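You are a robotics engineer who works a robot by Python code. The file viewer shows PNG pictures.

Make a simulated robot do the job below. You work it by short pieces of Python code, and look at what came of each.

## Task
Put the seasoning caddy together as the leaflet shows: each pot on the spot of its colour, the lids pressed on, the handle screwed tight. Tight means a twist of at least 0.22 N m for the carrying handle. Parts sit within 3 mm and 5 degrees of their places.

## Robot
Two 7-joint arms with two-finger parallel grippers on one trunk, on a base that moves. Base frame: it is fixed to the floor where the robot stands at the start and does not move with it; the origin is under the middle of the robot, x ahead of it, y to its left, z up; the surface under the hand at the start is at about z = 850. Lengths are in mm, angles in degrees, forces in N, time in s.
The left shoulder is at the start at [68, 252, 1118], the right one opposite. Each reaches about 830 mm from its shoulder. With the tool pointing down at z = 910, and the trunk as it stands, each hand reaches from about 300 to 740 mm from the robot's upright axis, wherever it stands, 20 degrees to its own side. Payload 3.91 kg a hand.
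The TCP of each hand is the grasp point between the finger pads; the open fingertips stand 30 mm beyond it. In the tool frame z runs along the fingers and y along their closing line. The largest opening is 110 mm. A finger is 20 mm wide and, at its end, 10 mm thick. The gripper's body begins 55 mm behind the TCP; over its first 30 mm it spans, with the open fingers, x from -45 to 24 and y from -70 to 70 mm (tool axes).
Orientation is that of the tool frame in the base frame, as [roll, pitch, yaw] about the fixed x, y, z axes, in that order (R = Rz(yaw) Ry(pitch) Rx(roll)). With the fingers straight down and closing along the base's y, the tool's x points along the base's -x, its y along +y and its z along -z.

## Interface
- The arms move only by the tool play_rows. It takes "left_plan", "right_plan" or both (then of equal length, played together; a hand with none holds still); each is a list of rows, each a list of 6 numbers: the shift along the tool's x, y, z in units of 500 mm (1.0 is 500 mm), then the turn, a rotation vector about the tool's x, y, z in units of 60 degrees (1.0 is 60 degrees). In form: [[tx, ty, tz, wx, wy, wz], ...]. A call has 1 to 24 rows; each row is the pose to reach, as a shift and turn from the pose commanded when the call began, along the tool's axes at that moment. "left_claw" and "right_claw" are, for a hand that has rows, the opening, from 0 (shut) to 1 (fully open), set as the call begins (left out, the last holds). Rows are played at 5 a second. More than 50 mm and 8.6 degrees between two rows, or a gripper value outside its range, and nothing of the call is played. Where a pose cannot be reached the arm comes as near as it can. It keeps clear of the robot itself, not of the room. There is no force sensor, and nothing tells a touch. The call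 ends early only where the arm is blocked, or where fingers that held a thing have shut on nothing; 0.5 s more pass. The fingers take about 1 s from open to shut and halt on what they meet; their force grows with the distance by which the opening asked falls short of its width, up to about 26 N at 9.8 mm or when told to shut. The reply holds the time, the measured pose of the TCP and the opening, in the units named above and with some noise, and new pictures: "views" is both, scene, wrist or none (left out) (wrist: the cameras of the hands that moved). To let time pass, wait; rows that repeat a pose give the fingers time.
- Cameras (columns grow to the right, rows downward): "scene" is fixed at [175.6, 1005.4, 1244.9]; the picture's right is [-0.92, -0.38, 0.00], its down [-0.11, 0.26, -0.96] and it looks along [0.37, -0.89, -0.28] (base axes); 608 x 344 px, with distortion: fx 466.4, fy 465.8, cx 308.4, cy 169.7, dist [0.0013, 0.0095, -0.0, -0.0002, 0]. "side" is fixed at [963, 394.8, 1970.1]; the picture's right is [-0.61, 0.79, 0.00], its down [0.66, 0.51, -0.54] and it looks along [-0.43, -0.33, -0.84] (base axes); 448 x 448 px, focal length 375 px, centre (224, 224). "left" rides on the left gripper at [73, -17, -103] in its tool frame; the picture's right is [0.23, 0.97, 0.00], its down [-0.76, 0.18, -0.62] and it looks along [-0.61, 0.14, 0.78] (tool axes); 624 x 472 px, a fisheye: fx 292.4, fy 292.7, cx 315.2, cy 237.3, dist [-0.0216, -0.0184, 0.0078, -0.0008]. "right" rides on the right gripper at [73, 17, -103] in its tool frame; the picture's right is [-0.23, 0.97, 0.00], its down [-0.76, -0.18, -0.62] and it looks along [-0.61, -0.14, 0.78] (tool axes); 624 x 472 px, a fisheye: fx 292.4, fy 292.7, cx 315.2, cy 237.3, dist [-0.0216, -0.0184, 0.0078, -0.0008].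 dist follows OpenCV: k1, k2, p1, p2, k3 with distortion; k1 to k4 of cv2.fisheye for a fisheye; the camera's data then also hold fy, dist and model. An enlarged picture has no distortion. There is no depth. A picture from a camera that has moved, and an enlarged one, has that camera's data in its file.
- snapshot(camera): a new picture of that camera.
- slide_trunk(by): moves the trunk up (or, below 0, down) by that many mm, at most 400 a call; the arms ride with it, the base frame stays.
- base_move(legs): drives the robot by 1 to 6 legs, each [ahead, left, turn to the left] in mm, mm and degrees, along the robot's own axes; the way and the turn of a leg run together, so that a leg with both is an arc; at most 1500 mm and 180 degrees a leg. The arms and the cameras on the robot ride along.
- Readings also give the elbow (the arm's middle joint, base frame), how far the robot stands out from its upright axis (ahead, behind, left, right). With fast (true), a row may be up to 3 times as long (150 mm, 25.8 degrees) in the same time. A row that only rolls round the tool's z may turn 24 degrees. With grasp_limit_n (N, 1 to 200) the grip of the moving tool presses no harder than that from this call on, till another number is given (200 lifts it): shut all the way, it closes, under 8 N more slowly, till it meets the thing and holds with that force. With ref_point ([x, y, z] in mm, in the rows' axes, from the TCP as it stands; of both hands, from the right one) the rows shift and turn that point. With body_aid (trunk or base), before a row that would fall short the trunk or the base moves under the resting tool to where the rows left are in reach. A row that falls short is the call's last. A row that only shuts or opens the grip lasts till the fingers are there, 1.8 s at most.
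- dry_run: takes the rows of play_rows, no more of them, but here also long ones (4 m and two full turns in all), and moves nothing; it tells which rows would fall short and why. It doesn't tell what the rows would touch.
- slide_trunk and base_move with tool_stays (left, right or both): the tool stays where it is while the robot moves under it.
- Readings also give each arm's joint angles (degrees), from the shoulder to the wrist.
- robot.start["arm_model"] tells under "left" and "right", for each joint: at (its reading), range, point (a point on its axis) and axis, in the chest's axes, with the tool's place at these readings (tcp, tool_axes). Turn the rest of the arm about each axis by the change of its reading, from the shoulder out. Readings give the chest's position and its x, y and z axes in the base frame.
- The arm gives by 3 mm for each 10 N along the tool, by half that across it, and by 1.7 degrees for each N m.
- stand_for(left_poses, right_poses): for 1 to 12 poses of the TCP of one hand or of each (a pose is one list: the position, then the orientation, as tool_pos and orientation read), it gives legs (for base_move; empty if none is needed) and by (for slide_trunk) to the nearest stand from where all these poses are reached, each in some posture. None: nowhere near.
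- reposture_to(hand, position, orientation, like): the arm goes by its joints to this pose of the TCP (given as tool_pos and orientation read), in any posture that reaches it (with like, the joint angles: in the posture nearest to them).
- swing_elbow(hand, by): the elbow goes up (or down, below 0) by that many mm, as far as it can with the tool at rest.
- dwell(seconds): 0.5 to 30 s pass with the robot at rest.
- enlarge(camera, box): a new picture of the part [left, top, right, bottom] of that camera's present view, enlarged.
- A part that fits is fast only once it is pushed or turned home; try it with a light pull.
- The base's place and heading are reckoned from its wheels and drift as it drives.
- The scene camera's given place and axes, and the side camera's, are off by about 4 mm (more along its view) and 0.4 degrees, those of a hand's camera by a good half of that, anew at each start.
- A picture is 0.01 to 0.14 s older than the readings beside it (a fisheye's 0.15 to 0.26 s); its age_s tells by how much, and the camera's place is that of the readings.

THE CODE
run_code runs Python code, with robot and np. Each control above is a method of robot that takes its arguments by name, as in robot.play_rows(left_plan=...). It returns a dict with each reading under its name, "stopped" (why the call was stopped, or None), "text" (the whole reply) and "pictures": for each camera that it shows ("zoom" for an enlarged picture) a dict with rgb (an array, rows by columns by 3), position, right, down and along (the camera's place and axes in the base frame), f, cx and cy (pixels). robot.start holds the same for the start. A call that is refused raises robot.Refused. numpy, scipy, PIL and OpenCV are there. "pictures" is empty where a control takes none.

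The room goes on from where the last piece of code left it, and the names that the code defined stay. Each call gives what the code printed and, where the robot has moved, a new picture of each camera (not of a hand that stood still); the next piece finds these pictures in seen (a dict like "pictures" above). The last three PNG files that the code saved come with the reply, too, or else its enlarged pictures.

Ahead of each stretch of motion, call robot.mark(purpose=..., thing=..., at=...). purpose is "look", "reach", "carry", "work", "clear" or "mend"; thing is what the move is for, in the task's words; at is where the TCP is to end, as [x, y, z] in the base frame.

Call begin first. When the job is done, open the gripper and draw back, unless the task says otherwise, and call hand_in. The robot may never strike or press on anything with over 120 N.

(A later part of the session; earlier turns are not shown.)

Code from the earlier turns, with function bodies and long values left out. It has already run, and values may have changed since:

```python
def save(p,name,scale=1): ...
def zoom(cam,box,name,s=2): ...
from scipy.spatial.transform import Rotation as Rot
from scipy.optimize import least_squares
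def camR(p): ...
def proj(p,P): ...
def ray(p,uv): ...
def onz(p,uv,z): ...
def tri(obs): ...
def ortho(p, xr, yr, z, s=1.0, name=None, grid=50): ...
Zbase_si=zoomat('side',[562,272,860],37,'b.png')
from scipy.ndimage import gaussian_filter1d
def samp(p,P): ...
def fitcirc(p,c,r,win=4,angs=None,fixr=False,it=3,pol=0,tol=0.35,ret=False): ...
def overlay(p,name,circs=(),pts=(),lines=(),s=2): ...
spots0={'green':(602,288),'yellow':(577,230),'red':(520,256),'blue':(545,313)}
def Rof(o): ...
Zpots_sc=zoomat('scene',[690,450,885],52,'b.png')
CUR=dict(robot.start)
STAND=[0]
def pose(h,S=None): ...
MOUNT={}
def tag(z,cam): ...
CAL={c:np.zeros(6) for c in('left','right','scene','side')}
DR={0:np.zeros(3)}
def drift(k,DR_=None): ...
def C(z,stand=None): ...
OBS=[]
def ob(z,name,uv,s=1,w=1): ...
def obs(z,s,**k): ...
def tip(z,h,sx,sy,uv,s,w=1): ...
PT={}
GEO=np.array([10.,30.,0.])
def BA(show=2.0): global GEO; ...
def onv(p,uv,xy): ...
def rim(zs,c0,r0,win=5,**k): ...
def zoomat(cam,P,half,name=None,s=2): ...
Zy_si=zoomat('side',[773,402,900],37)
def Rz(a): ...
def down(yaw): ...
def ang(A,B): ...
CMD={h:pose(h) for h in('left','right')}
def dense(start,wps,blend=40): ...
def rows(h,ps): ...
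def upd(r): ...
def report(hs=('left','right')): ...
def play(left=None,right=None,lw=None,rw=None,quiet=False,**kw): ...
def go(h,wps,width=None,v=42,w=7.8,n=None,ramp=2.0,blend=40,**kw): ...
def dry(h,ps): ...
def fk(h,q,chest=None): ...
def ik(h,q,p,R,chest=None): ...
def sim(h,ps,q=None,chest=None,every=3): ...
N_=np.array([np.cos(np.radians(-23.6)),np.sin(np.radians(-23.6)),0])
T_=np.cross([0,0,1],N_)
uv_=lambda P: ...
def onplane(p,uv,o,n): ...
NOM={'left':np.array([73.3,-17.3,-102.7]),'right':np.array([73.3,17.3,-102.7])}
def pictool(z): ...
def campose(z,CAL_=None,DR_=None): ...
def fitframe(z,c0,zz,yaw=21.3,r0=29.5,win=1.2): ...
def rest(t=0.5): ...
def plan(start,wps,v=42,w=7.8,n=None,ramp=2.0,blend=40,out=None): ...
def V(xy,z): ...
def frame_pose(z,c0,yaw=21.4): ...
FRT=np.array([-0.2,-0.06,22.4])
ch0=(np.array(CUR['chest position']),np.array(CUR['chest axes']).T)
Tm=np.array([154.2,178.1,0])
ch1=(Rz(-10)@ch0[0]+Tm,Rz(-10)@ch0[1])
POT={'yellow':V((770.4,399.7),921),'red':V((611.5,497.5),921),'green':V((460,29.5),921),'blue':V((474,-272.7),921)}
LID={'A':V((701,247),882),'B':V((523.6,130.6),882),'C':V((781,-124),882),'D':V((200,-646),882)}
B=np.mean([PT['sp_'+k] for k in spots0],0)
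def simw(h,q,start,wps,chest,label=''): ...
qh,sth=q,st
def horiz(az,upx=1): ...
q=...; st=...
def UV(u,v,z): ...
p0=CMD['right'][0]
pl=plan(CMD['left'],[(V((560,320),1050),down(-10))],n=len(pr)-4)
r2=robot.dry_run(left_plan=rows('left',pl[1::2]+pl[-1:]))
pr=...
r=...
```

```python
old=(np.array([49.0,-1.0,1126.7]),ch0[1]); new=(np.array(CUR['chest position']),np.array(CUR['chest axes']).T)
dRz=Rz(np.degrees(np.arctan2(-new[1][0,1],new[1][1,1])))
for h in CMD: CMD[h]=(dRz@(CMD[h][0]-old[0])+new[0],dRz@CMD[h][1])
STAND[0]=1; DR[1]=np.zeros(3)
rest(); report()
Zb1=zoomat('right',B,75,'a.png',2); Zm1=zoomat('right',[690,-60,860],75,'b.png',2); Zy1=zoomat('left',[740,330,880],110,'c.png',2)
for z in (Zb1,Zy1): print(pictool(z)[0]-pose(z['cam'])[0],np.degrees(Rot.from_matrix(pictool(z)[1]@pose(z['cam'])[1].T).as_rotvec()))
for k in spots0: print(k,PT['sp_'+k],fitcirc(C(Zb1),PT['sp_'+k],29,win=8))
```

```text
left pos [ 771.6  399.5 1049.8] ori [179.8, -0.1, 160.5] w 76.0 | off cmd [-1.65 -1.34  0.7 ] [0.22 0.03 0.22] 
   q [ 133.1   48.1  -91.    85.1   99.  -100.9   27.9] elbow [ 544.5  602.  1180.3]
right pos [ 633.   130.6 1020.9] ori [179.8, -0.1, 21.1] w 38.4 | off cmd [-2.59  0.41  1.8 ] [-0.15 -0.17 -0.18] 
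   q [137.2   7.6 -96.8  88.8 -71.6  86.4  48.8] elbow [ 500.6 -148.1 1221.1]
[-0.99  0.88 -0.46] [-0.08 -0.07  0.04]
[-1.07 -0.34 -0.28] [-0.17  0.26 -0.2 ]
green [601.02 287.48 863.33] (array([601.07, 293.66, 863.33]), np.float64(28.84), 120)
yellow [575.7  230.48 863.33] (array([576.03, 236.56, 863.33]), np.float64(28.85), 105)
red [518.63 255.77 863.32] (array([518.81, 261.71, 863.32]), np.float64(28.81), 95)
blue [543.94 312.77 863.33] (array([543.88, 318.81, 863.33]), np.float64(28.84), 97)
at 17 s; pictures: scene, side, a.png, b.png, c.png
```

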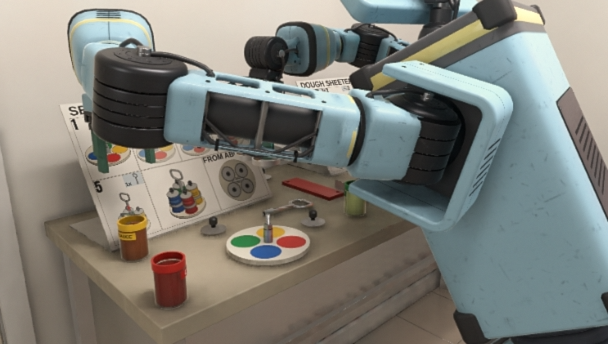

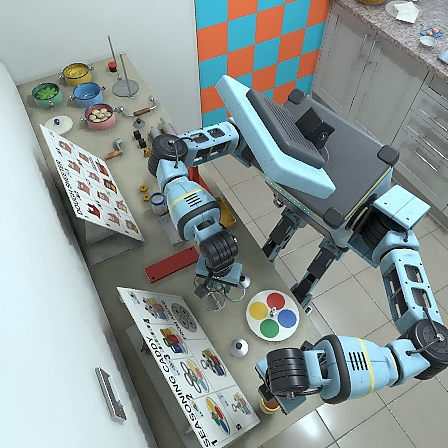

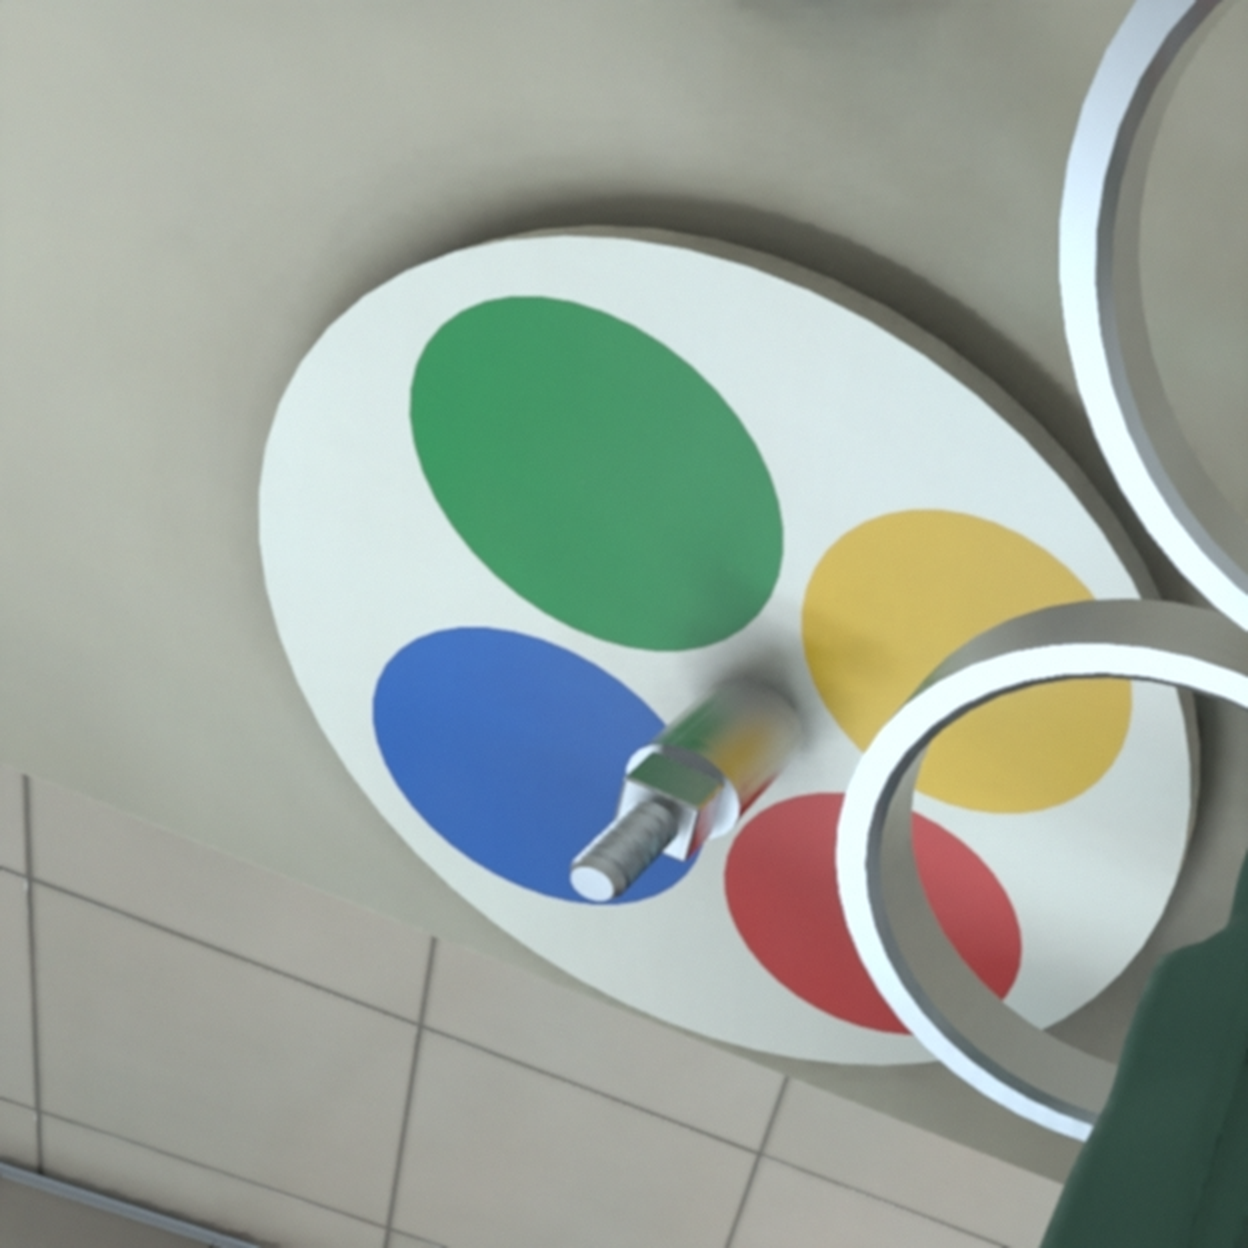

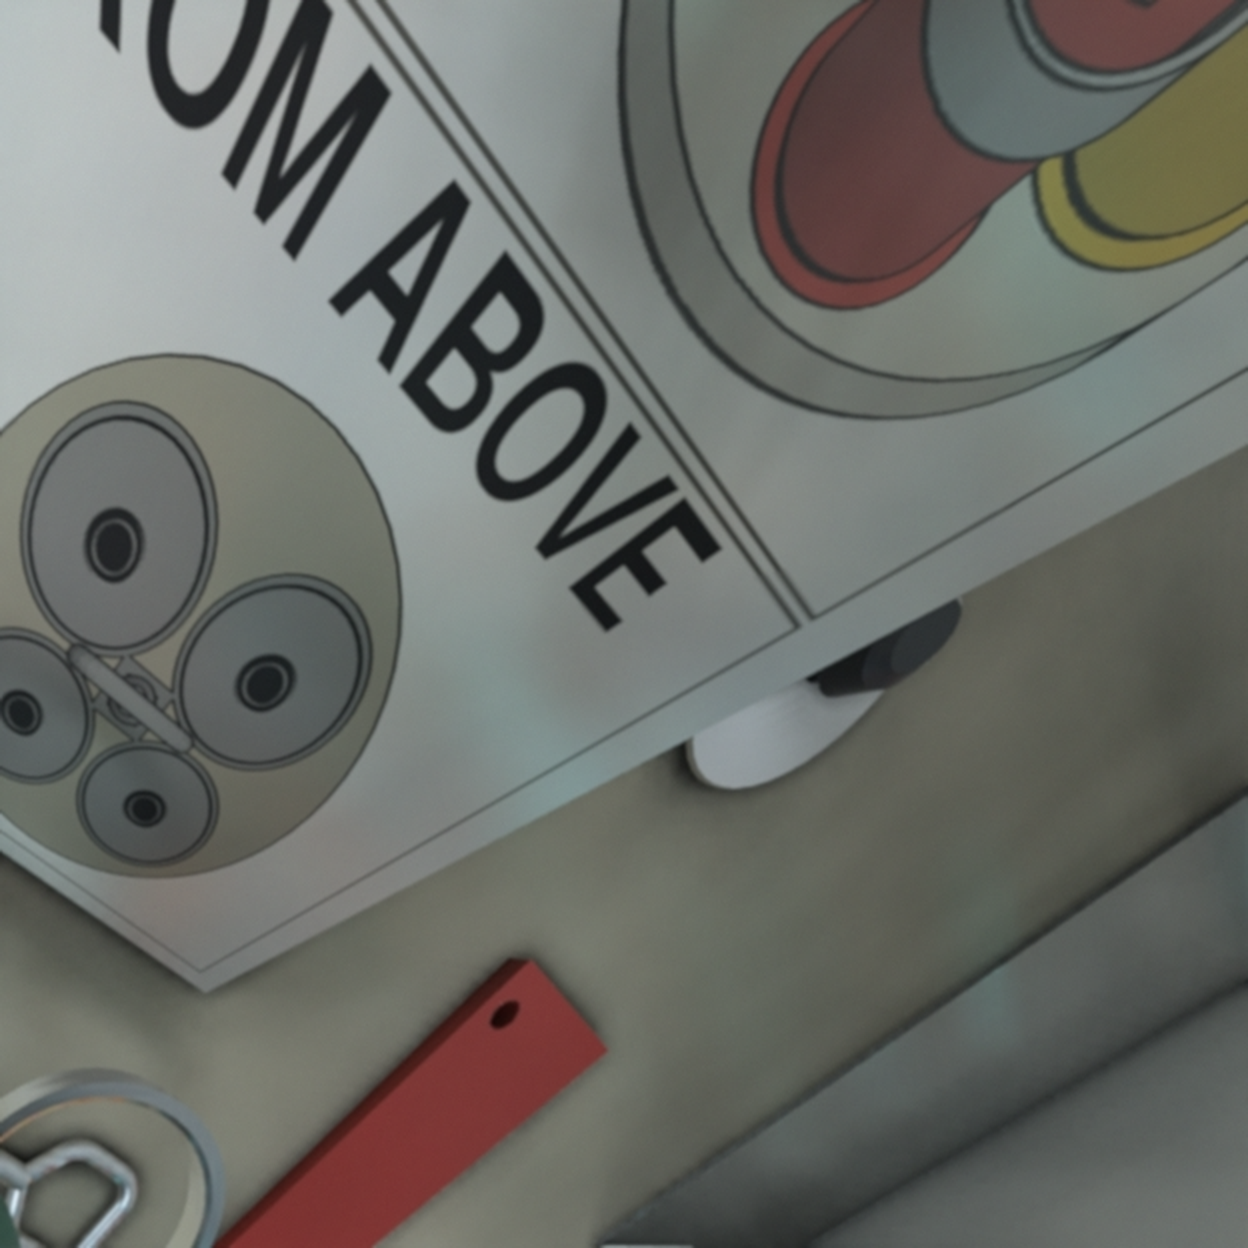

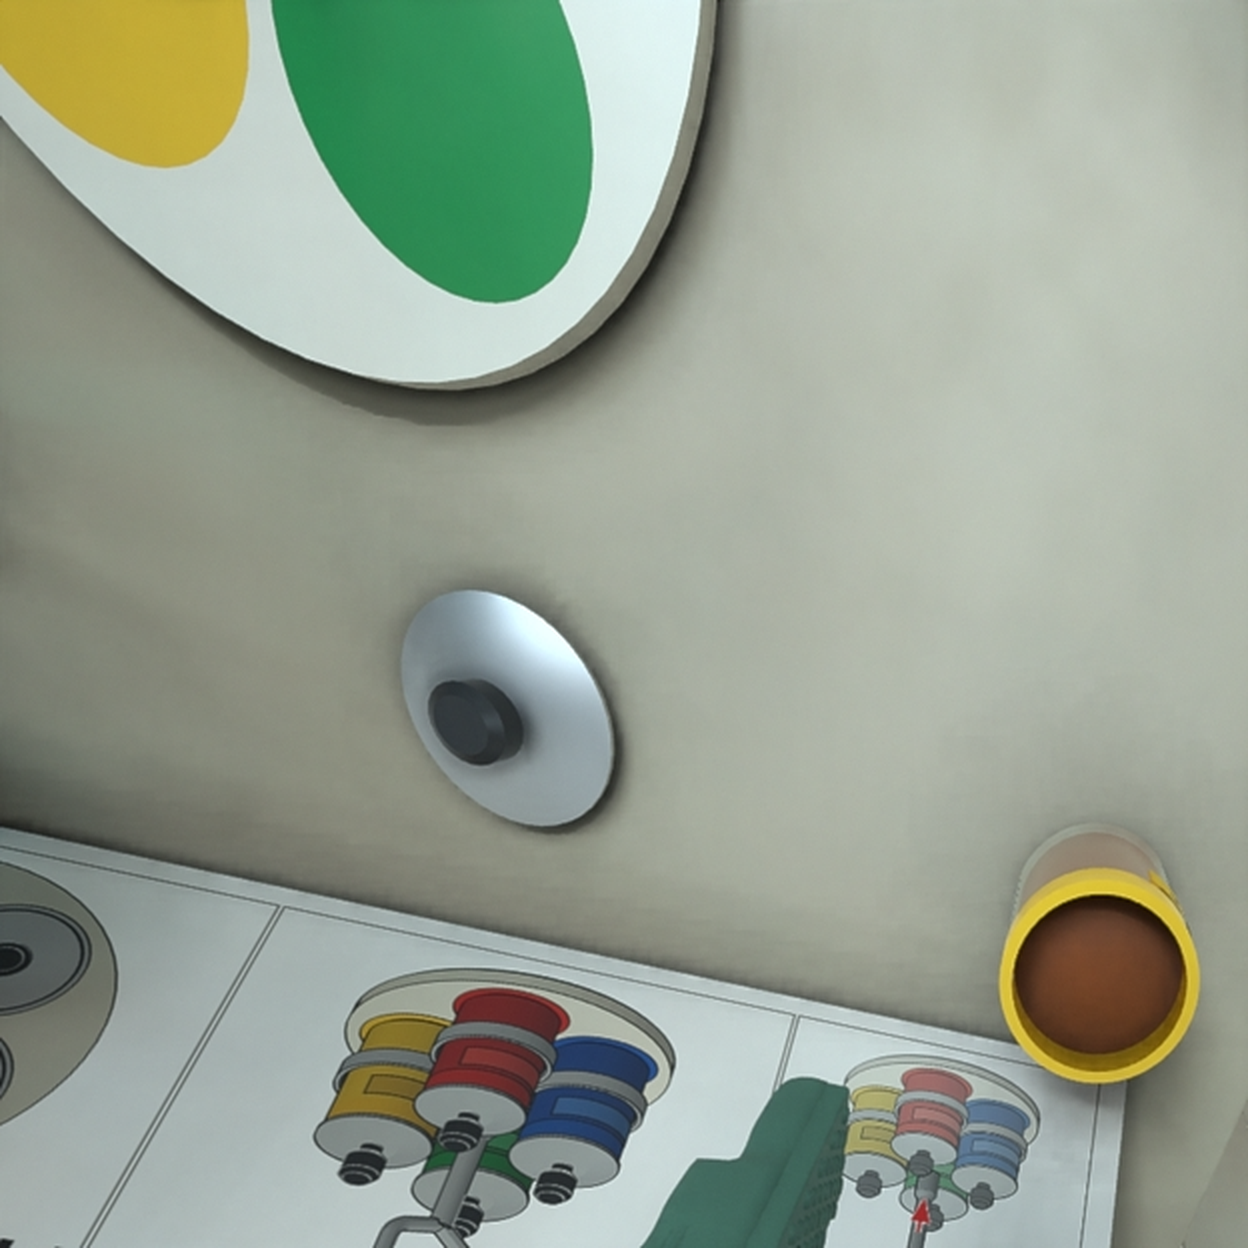

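```python
NUI={}
def key(z,h=None): return (h or z['cam'],z['stand'],tuple(np.round(z['tools'][h or z['cam']][0]/4).astype(int)))
def toolest(z,h,DR_=None,NUI_=None):
    p,R=z['tools'][h]; n=(NUI if NUI_ is None else NUI_).get(z.get('k'+h))
    if n is not None: p=p+n[:3]; R=Rot.from_rotvec(np.radians(n[3:])).as_matrix()@R
    Rz_,t=drift(z['stand'],DR_); return Rz_@p+t,Rz_@R
KEYS=[]
def assign(z,h):
    if 'k'+h in z: return z['k'+h]
    p,R=z['tools'][h]
    for i,(hh,st,pp,RR) in enumerate(KEYS):
        if hh==h and st==z['stand'] and np.linalg.norm(p-pp)<1 and ang(R,RR)<.4: z['k'+h]=i; return i
    KEYS.append((h,z['stand'],p,R)); z['k'+h]=len(KEYS)-1; return z['k'+h]
def campose(z,CAL_=None,DR_=None,NUI_=None):
    h=z['cam']; c=(CAL_ or CAL)[h]
    if h in NOM:
        assign(z,h); p,R=toolest(z,h,DR_,NUI_); o=p+R@NOM[h]; M=MOUNT[h][1]@R.T
    else:
        if '_M' not in z: z['_M']=camR(z)
        M=z['_M']; o=np.asarray(z['position'],float)
    return o+M.T@c[:3],Rot.from_rotvec(np.radians(c[3:])).as_matrix()@M
def CT(z,pR=None):
    "hand picture placed on the commanded tool pose (for measures relative to the hand)"
    h=z['cam']; p,R=pR or CMD[h]; c=CAL[h]; M=MOUNT[h][1]@R.T; o=p+R@NOM[h]+M.T@c[:3]; M=Rot.from_rotvec(np.radians(c[3:])).as_matrix()@M
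    q=dict(z); q.update(position=o,right=M[0],down=M[1],along=M[2],raw=z); return q
def W(P):
    "world point -> frame of the present stand"
    Rz_,t=drift(STAND[0]); return Rz_.T@(np.asarray(P,float)-t)
def BA(show=2.0):
    global GEO
    names=sorted({n for _,n,_,_ in OBS if isinstance(n,str)}); names=[n for n in names if len({tuple(np.round(z['position'],-1)) for z,m,_,_ in OBS if m==n})>1]
    O=[o for o in OBS if not isinstance(o[1],str) or o[1] in names]
    ks=set()
    for z,n,d,w in O:
        if z['cam'] in NOM: ks.add(assign(z,z['cam']))
        if not isinstance(n,str): ks.add(assign(z,n[1]))
    ks=sorted(ks)
    for n in names:
        if n not in PT:
            A=np.zeros((3,3));b=np.zeros(3)
            for z,m,d,w in O:
                if m==n: o,M=campose(z); e=d@M; Q=np.eye(3)-np.outer(e,e);A+=Q;b+=Q@o
            PT[n]=np.linalg.solve(A,b)
    cams=list(CAL); st=[k for k in DR if k]
    x0=np.r_[np.concatenate([CAL[c] for c in cams]),GEO,np.ravel([DR[k] for k in st]),np.ravel([NUI.get(k,np.zeros(6)) for k in ks]),np.ravel([PT[n] for n in names])]
    def un(x):
        i=27+3*len(st); j=i+6*len(ks)
        return {c:x[6*j_:6*j_+6] for j_,c in enumerate(cams)},x[24:27],{0:np.zeros(3),**{k:x[27+3*j_:30+3*j_] for j_,k in enumerate(st)}},dict(zip(ks,x[i:j].reshape(-1,6))),dict(zip(names,x[j:].reshape(-1,3)))
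    def res(x,rep=False):
        cal,g,dr,nu,pt=un(x); out=[]; cache={}
        for z,n,d,w in O:
            if id(z) not in cache: cache[id(z)]=campose(z,cal,dr,nu)
            o,M=cache[id(z)]
            if isinstance(n,str): X=pt[n]
            else:
                _,h,sx,sy=n; p,R=toolest(z,h,dr,nu); X=p+R@[sx*g[0],sy*((110 if z['w'][h]>109 else z['w'][h])/2+g[2]),g[1]]
            q=M@(X-o); D=np.linalg.norm(q); e=(q/D-d)*D; sg=(0.15+0.0005*D)/w; out.append(e/sg)
            if rep and np.linalg.norm(e/sg)>show: print('  res',z['cam'],z['clock'],n,e.round(2))
        for c in cams: out.append(cal[c]/(np.array([2,2,3,.25,.25,.25]) if c in NOM else np.array([3,3,6,.35,.35,.35])))
        out.append((g-[10,29.7,0])/[.4,.6,.4])
        for k in st: out.append(dr[k]/[30,30,3])
        for k in ks: out.append(nu[k]/[.8,.8,.8,.13,.13,.13])
        sp=[pt[n][2] for n in pt if n.startswith('sp_')]; out.append((np.array(sp)-np.mean(sp))/0.05)
        return np.concatenate(out)
    s=least_squares(res,x0,loss='soft_l1',f_scale=1.5,max_nfev=12); cal,GEO,dr,nu,pt=un(s.x); CAL.update(cal);DR.update(dr);PT.update(pt);NUI.update(nu); res(s.x,True)
    print('cost',round(s.cost,1),'n',len(O),'geo',GEO); [print(' ',c,CAL[c]) for c in cams]; print(' drift',DR); [print('  nui',KEYS[k][0],KEYS[k][2],NUI[k]) for k in ks]
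for k in spots0:
    z=C(Zb1); ob(Zb1,'sp_'+k,proj(z,fitcirc(z,PT['sp_'+k]+[0,6,0],29,win=3)[0]),w=2)
obs(Zb1,2,stud=(591.5,883)); obs(Zm1,2,rh2=(504,1015),lf_in=(200,971),rc2=(608,1049))
Zb1l=zoomat('left',PT['sp_green'],60)
z=C(Zy1); c,r,n=fitcirc(z,V((770.4,405.7),921),22,win=3); print(c,r,n); ob(Zy1,'potY',proj(z,c),w=1.5)
z=C(Zy_si); c,r,n=fitcirc(z,V((770.4,399.7),921),22,win=2); print(c,r,n); ob(Zy_si,'potY',proj(z,c),w=1.5)
z=C(Zpots_sc); c,r,n=fitcirc(z,V((770.4,399.7),921),22,win=2); print(c,r,n); ob(Zpots_sc,'potY',proj(z,c),w=1.5)
obs(Zy1,2,knobA=(462,721),lf2=(797,1015)); obs(Zpots_sc,2,knobA=(1017,83),lf2=(682,166)); obs(Zbase_si,2,knobA=(49,824))
tip(Zy1,'left',1,-1,(846,1085),2)
OBS[:]=[o for o in OBS if not(o[1]=='lf_in' and o[0]['cam']=='side')]
DR[1]=np.array([0,-6.,0]); BA(1.5)
B=np.mean([PT['sp_'+k] for k in spots0],0); print(B,PT['stud'],PT['knobA'],PT['potY'],W(B))
```

```text
[771.52 405.59 921.  ] 21.9 120
[769.82 399.79 921.  ] 21.93 120
[772.43 398.06 921.  ] 22.72 31
  res right 0.0 stud [-0.29  0.41  0.53]
  res left 16.8 ('tip', 'left', 1, -1) [0.47 0.2  0.17]
cost 19.4 n 103 geo [ 9.72 29.77  0.75]
  left [-0.67 -0.38 -2.8  -0.26  0.1  -0.14]
  right [ 0.56  2.96  2.88 -0.1   0.05 -0.01]
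  scene [ 0.69  0.51 -1.48 -0.22 -0.07  0.07]
  side [ 0.04 -0.87  4.79 -0.16 -0.13 -0.17]
 drift {0: array([0., 0., 0.]), 1: array([-1.62, -5.61, -0.12])}
  nui right [ 633.   130.6 1020.9] [ 0.17 -0.24 -0.22 -0.05 -0.05 -0.08]
  nui left [ 771.6  399.5 1049.8] [-0.17  0.24  0.52 -0.04  0.03  0.04]
  nui left [ 431.5  167.3 1164.6] [-0.04  0.02  0.22  0.03  0.04  0.01]
  nui right [ 396.9 -172.5 1149.7] [ 0.39  0.12 -0.54 -0.02  0.04  0.03]
  nui right [ 468.5 -727.6  944.5] [-0.19 -0.1   0.07 -0.    0.01  0.  ]
[559.28 272.   862.98] [559.13 272.13 919.62] [699.53 248.06 881.81] [769.92 399.86 921.23] [560.89 277.6  862.98]
at 17 s; pictures: 080_zoom.png
```

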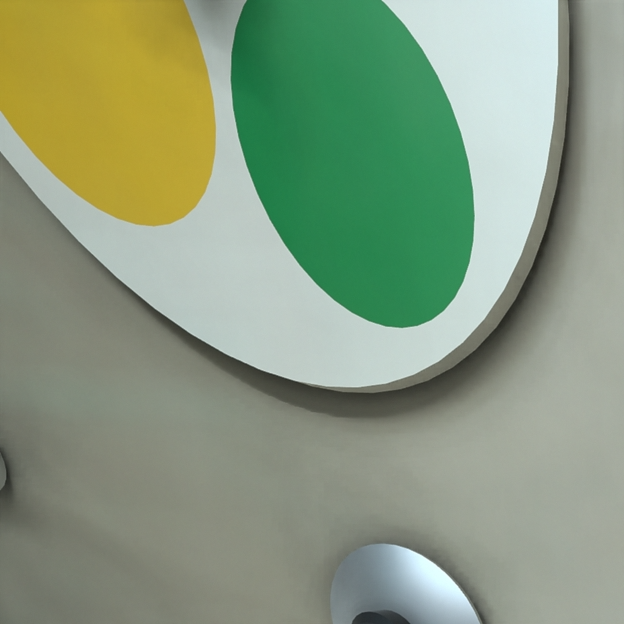

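```python
for h in CMD: CMD[h]=(CMD[h][0]+[-2.2,-0.7,0.9],CMD[h][1])
Bw=W(B)
go('right',[(V(Bw,985),down(-158.8),30),(V(Bw,958),down(-158.8))],v=38); rest(); report(['right'])
Zp=zoomat('right',V(Bw,915),110,'a.png',2); Zps=zoomat('scene',V(Bw,915),30,'b.png',2); Zpc=zoomat('right',V(Bw,922),50,'c.png',2)
z=CT(Zp); c,yw=frame_pose(z,CMD['right'][0]+CMD['right'][1]@FRT,21.2); print('frame',c,yw,CMD['right'][0])
cs=[]
for k in spots0:
    try: q=fitcirc(z,W(PT['sp_'+k]),29,win=3); print(k,W(PT['sp_'+k]),q); cs.append(q[0])
    except Exception as e: print(k,e)
```

```text
rows 8
t 19.2 chest [214.2, 171.5, 1124.3]
right pos [560.6 277.7 960.1] ori [179.8, -0.1, 21.1] w 38.4 | off cmd [-0.29  0.1   2.1 ] [-0.15 -0.17 -0.1 ] 
   q [125.1 -13.7 -90.   83.7 -83.8  89.3  66.6] elbow [ 517.4  -25.5 1151.8]
right pos [560.8 277.5 960.4] ori [179.8, -0.1, 21.1] w 38.4 | off cmd [-0.09 -0.1   2.4 ] [-0.15 -0.17 -0.1 ] 
   q [125.1 -13.7 -90.   83.8 -83.8  89.3  66.6] elbow [ 517.4  -25.5 1151.8]
   [601.86 294.27 936.12] 28.97 62
   [545.06 318.75 936.12] 29.57 77
   [519.96 261.69 936.12] 29.56 67
   [577.74 236.49 936.12] 30.01 48
frame [561.18 277.8  936.16] 21.67813419185069 [560.89 277.6  958.  ]
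green [602.04 293.55 862.98] (array([601.59, 292.97, 862.98]), np.float64(28.71), 84)
yellow [576.87 236.46 862.98] (array([576.83, 236.01, 862.98]), np.float64(28.68), 93)
red [519.75 261.65 862.98] (array([519.66, 260.95, 862.98]), np.float64(28.64), 51)
blue [544.92 318.74 862.98] (array([544.58, 317.83, 862.98]), np.float64(28.8), 95)
at 20 s; pictures: scene, right, side, a.png, b.png, c.png
```

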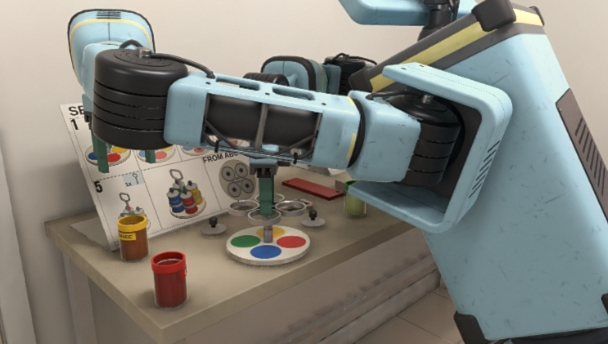

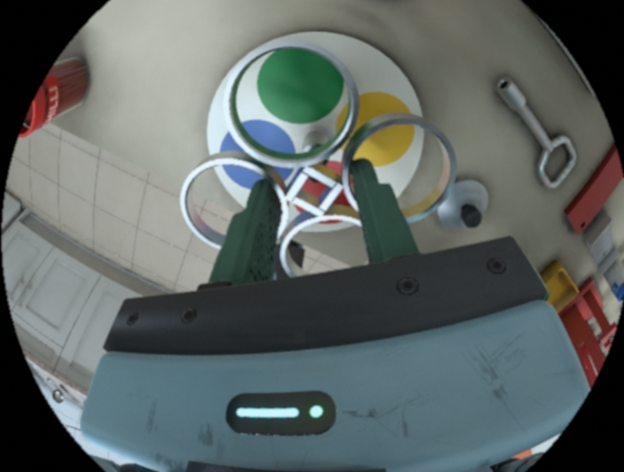

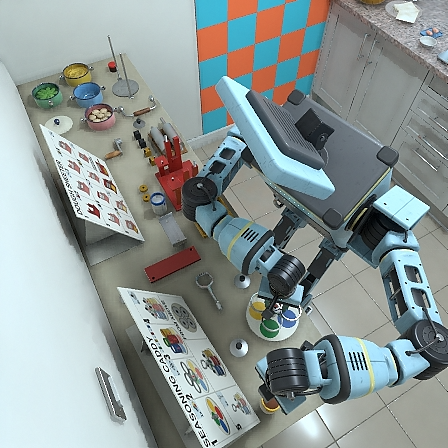

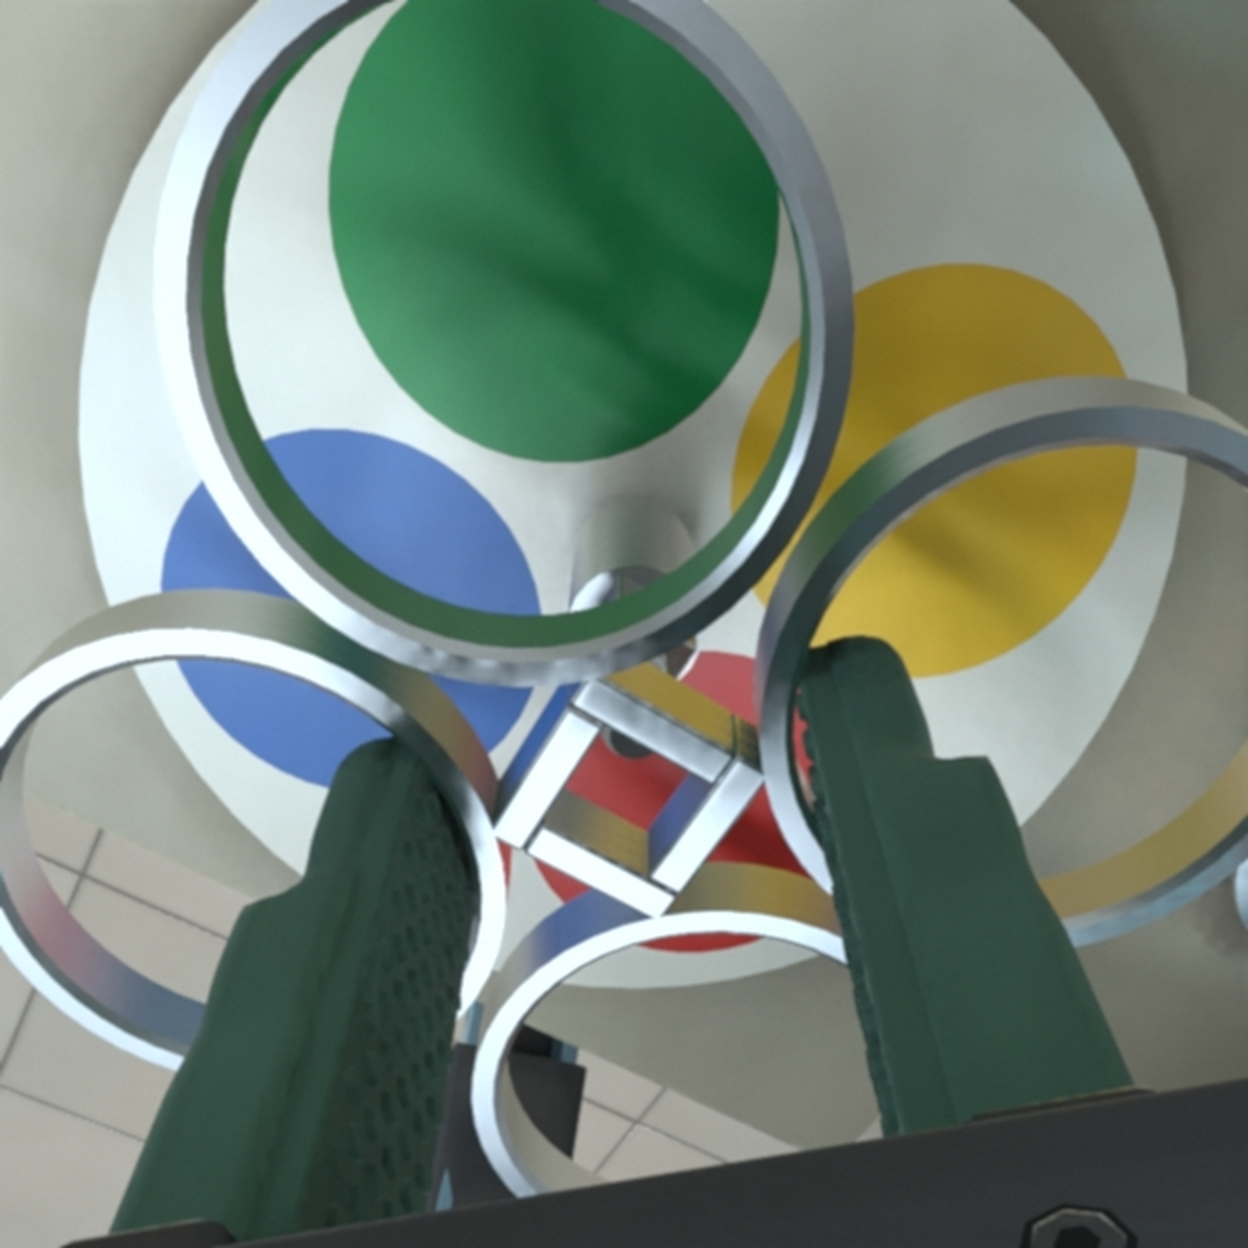

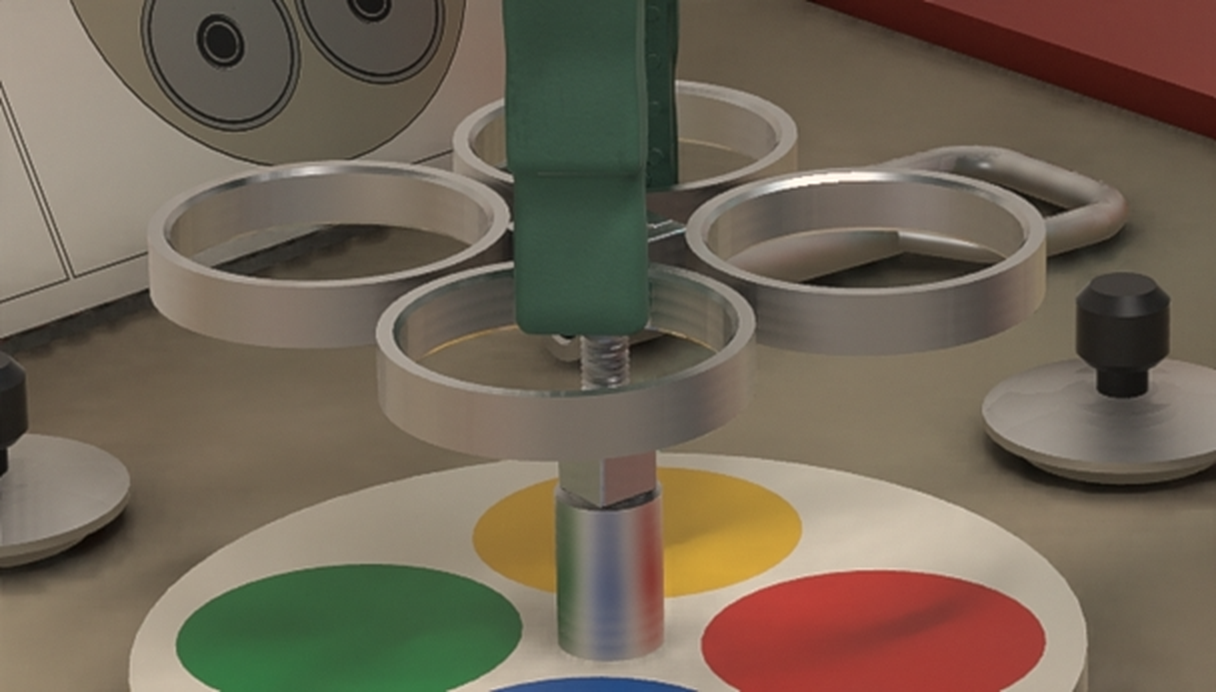

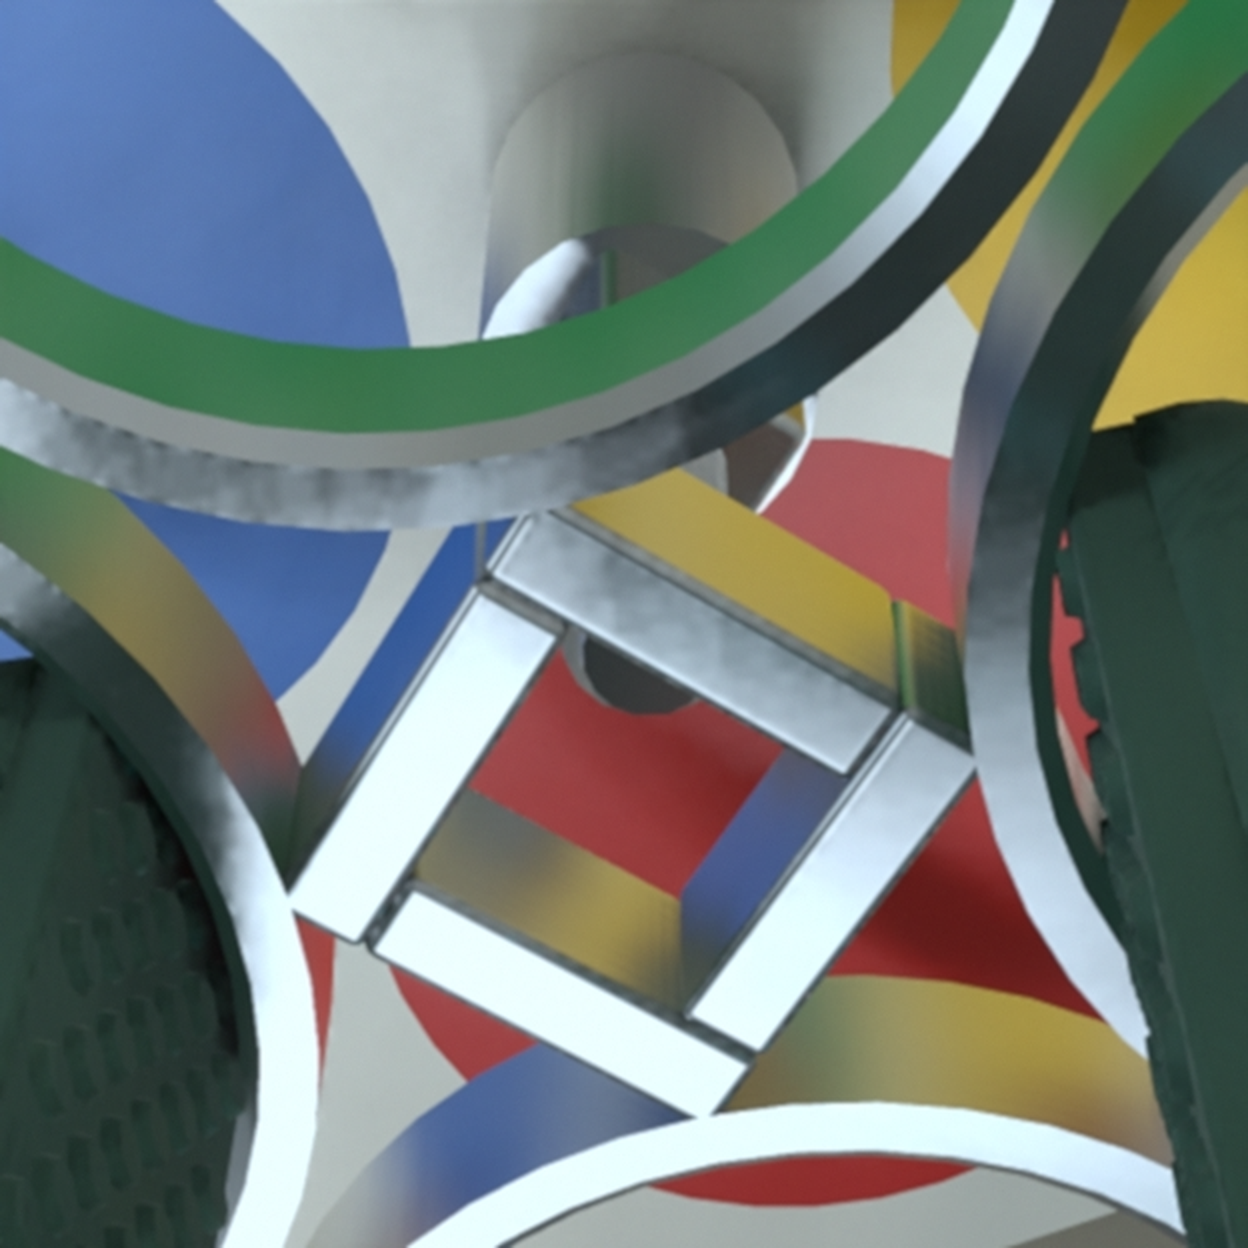

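```python
def fitpat(z,c0,yaw,r,ks=range(4),win=2.0,pol=0,fixz=False,rad=44.15):
    "pattern of 4 circles: returns centre (3D), yaw, inliers"
    q=np.r_[c0,yaw].astype(float); a=np.radians(np.arange(0,360,3))
    for w in (win,win/2,0.5):
        rays=[];kk=[]
        for k in ks:
            c=q[:3]+Rz(q[3]+90*k)@[rad,0,0]; rs=r+np.linspace(-w-.6,w+.6,int((2*w+1.2)/.05)+1)
            P=c+np.stack([np.outer(np.cos(a),rs),np.outer(np.sin(a),rs),np.zeros((len(a),len(rs)))],-1); I,ok=samp(z,P); G=gaussian_filter1d(I,4,axis=1,order=1)
            g=np.linalg.norm(G,axis=2) if np.isscalar(pol) and pol==0 else G@(np.ones(3)*pol); g[:,:12]=0;g[:,-12:]=0; j=g.argmax(1); good=ok.all(1)&(j>12)&(j<len(rs)-13)&(g.max(1)>0.8)
            d=P[np.arange(len(a)),j][good]-z['position']; rays.append(d); kk+=[k]*len(d)
        d=np.vstack(rays); kk=np.array(kk); o=z['position']
        def f(x):
            zz=c0[2] if fixz else x[2]; X=o+d*((zz-o[2])/d[:,2])[:,None]; an=np.radians(x[3]+90*kk)
            return np.hypot(X[:,0]-x[0]-rad*np.cos(an),X[:,1]-x[1]-rad*np.sin(an))-r
        s=least_squares(f,q,loss='cauchy',f_scale=max(w/4,0.12)); q=s.x
    return q[:3],round(q[3],2),int((abs(s.fun)<.25).sum())
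z=CT(Zp); b_,by,n=fitpat(z,Bw,21.1,29); print('base',b_,by,n)
f_,fy,n=fitpat(z,CMD['right'][0]+CMD['right'][1]@FRT,21.2,29.55,win=1); print('frame',f_,fy,n)
zc_=CT(Zpc); H=onz(zc_,np.array([(570,623),(848,776),(685,1016),(412,880)])/2,f_[2]); print('hole',H.mean(0),np.linalg.norm(H-np.roll(H,1,0),axis=1))
print('stud',fitcirc(zc_,V(b_,b_[2]+56.7),3.2,win=.8,angs=np.arange(140,280,4),fixr=True))
z=C(Zps); b2,by2,n=fitpat(z,Bw,21.1,29,fixz=True); print('scene base',b2,by2,n)
for dz in(0,-.7,.7):
    f2,fy2,n=fitpat(z,b2+f_-b_+[0,0,dz],21.2,29.55,win=1.5,fixz=True); print('scene frame',f2,fy2,n,'diff',f2-b2)
print('hand diff',f_-b_)
d=b2-z['position']; d[2]=0; d/=np.linalg.norm(d); lat=np.cross([0,0,1],d); print('lat',lat,(f2-b2)@lat,(f_-b_)@lat)
```

```text
base [560.22 276.9  861.69] 21.45 281
frame [561.   277.68 936.  ] 21.25 277
hole [561.29 277.61 936.  ] [13.57 13.22 13.39 13.33]
stud (array([560.53, 276.53, 918.39]), 3.2, 31)
scene base [560.86 277.8  862.94] 21.04 255
scene frame [550.12 299.27 931.02] 21.88 19 diff [-10.74  21.46  68.08]
scene frame [561.4  278.08 936.53] 21.0 133 diff [ 0.54  0.28 73.59]
scene frame [561.75 278.85 937.98] 20.77 88 diff [ 0.89  1.05 75.05]
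hand diff [ 0.78  0.77 74.31]
lat [ 0.88  0.47 -0.  ] 1.2777726271122045 1.0475728601391898
at 20 s; pictures: none, as the robot has not moved
```

```python
p,R=CMD['right']
go('right',[(p+[-.75,-.75,-5],R,3),(p+[-.75,-.75,-25.5],R)],v=10); rest(); report(['right'])
Zp=zoomat('right',V(Bw,895),110,'a.png',2); Zps=zoomat('scene',V(Bw,895),30,'b.png',2)
z=CT(Zp); b_,by,n=fitpat(z,b_,21.3,29); print('base',b_,by,n)
f_,fy,n=fitpat(z,CMD['right'][0]+[.1,.1,-22],21.2,29.55,win=.8); print('frame',f_,fy,n,f_-b_)
z=C(Zps); f2,fy2,n=fitpat(z,b2+f_-b_,21.1,29.55,win=1,fixz=True); print('scene frame',f2,fy2,n,'diff',f2-b2,(f2-b2)@lat,(f_-b_)@lat)
```

```text
rows 6
t 21.3 chest [214.2, 171.5, 1124.3]
right pos [561.1 277.8 931.9] ori [179.8, -0.1, 21.1] w 38.4 | off cmd [ 0.96  0.95 -0.6 ] [-0.15 -0.17 -0.1 ] 
   q [122.8 -13.6 -92.4  84.2 -85.8  87.2  66.8] elbow [ 520.8  -25.9 1136.3]
right pos [561.1 277.9 932. ] ori [179.8, -0.1, 21.1] w 38.4 | off cmd [ 0.96  1.05 -0.5 ] [-0.15 -0.17 -0.1 ] 
   q [122.8 -13.6 -92.4  84.2 -85.8  87.2  66.8] elbow [ 520.8  -25.9 1136.3]
base [559.34 276.9  862.56] 21.46 284
frame [560.22 276.89 910.41] 21.26 266 [ 0.88 -0.   47.86]
scene frame [561.23 278.04 910.83] 20.88 291 diff [ 0.37  0.24 47.89] 0.44170062131671534 0.7764613569275125
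at 22 s; pictures: scene, right, side, a.png, b.png
```

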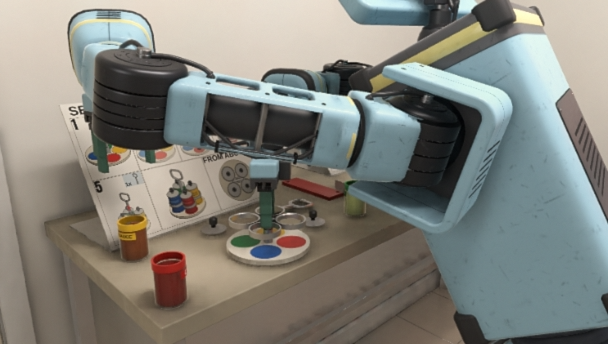

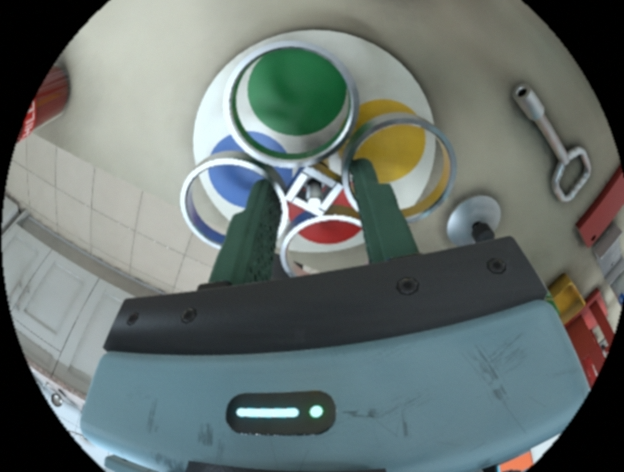

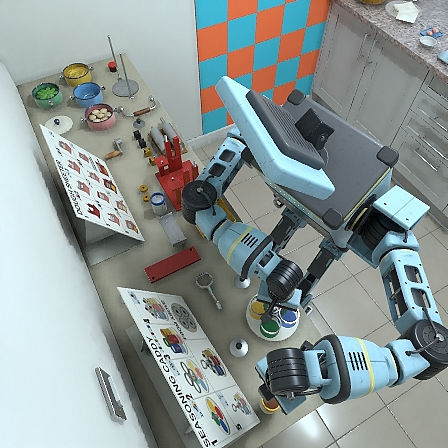

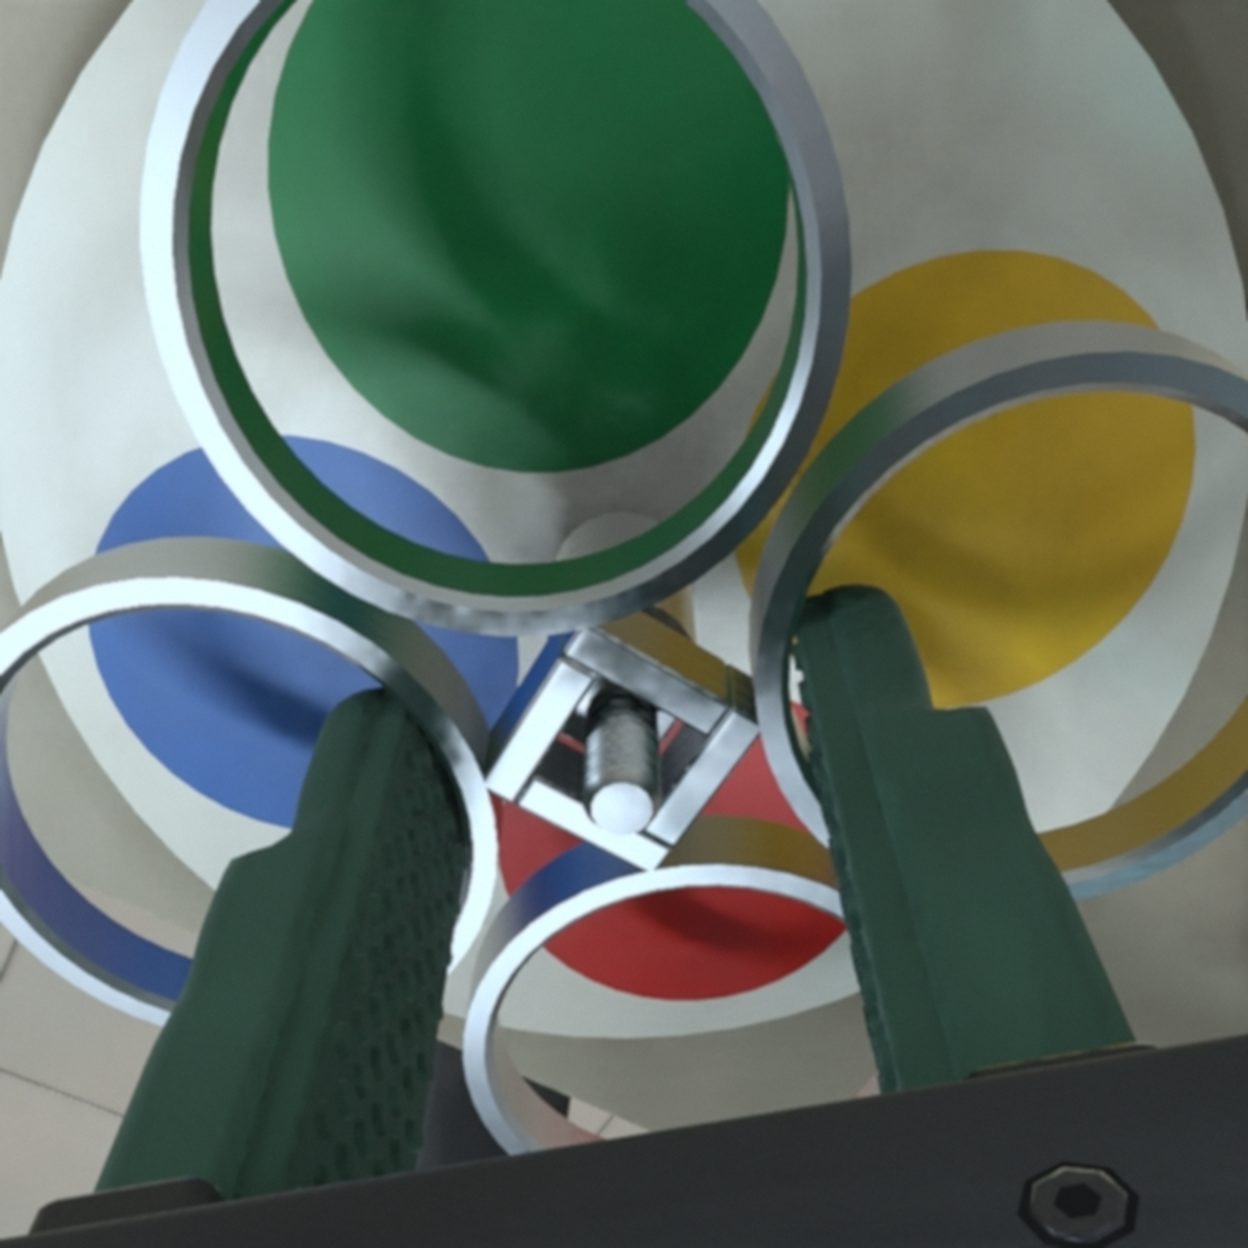

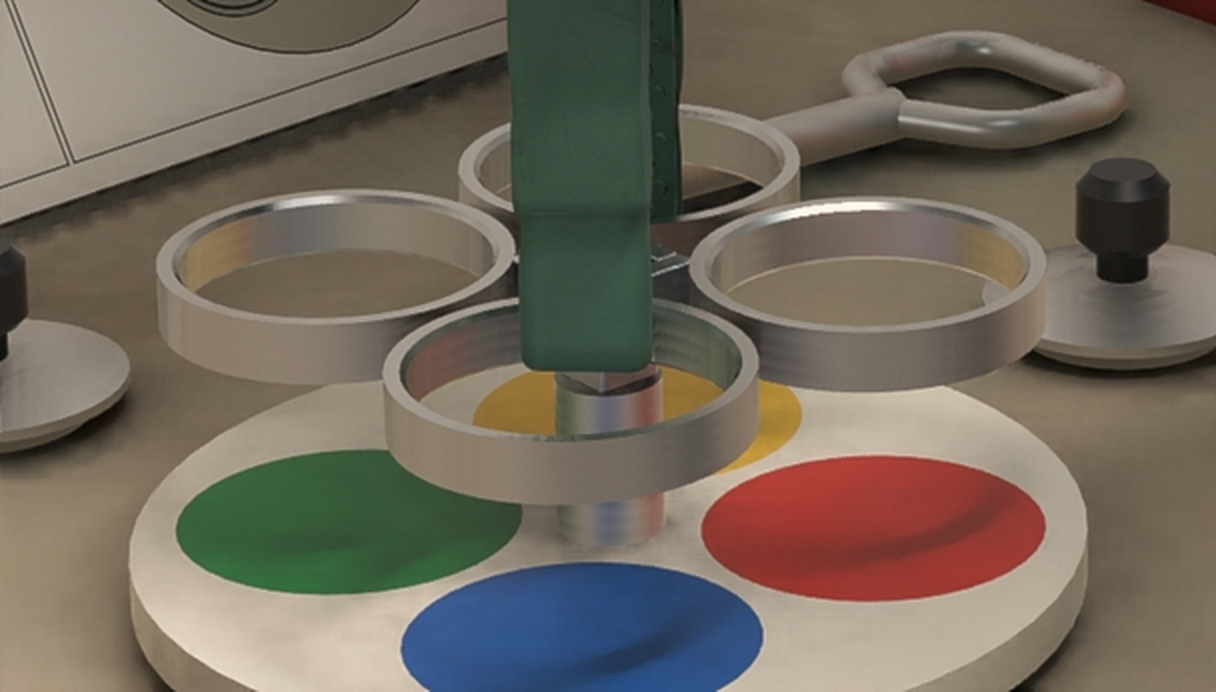

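```python
p,R=CMD['right']
play(right=[(p+[-.55,-.05,dz],R) for dz in(-.3,-1.5,-4,-7,-9.5,-11,-11.5)]); rest(); report(['right'])
Zp=zoomat('right',V(Bw,895),110,'a.png',2); Zps=zoomat('scene',V(Bw,895),30,'b.png',2)
z=CT(Zp); b_,by,n=fitpat(z,b_,21.3,29); print('base',b_,by,n)
f_,fy,n=fitpat(z,CMD['right'][0]+[.1,.1,-22],21.2,29.55,win=.8); print('frame',f_,fy,n,f_-b_)
z=C(Zps); f2,fy2,n=fitpat(z,b2+f_-b_,21.1,29.55,win=1,fixz=True); print('scene frame',f2,fy2,n,'diff',f2-b2,(f2-b2)@lat,(f_-b_)@lat)
```

```text
t 23.4 chest [214.1, 171.4, 1124.3]
right pos [558.5 277.7 923. ] ori [179.8, -0.1, 21.1] w 38.4 | off cmd [-1.09  0.9   2.  ] [-0.15 -0.17 -0.1 ] 
   q [121.9 -13.7 -93.4  84.3 -86.6  86.3  67. ] elbow [ 518.7  -26.2 1132.1]
right pos [558.5 277.7 923. ] ori [179.8, -0.1, 21.1] w 38.4 | off cmd [-1.09  0.9   2.  ] [-0.15 -0.17 -0.1 ] 
   q [121.9 -13.7 -93.4  84.3 -86.6  86.3  67. ] elbow [ 518.7  -26.2 1132.1]
base [559.65 276.34 861.45] 21.46 274
frame [559.68 276.83 898.93] 21.27 256 [ 0.03  0.48 37.47]
scene frame [560.44 278.52 900.42] 20.85 304 diff [-0.42  0.71 37.48] -0.03822401414391832 0.25339906406822077
at 24 s; pictures: scene, right, side, a.png, b.png
```

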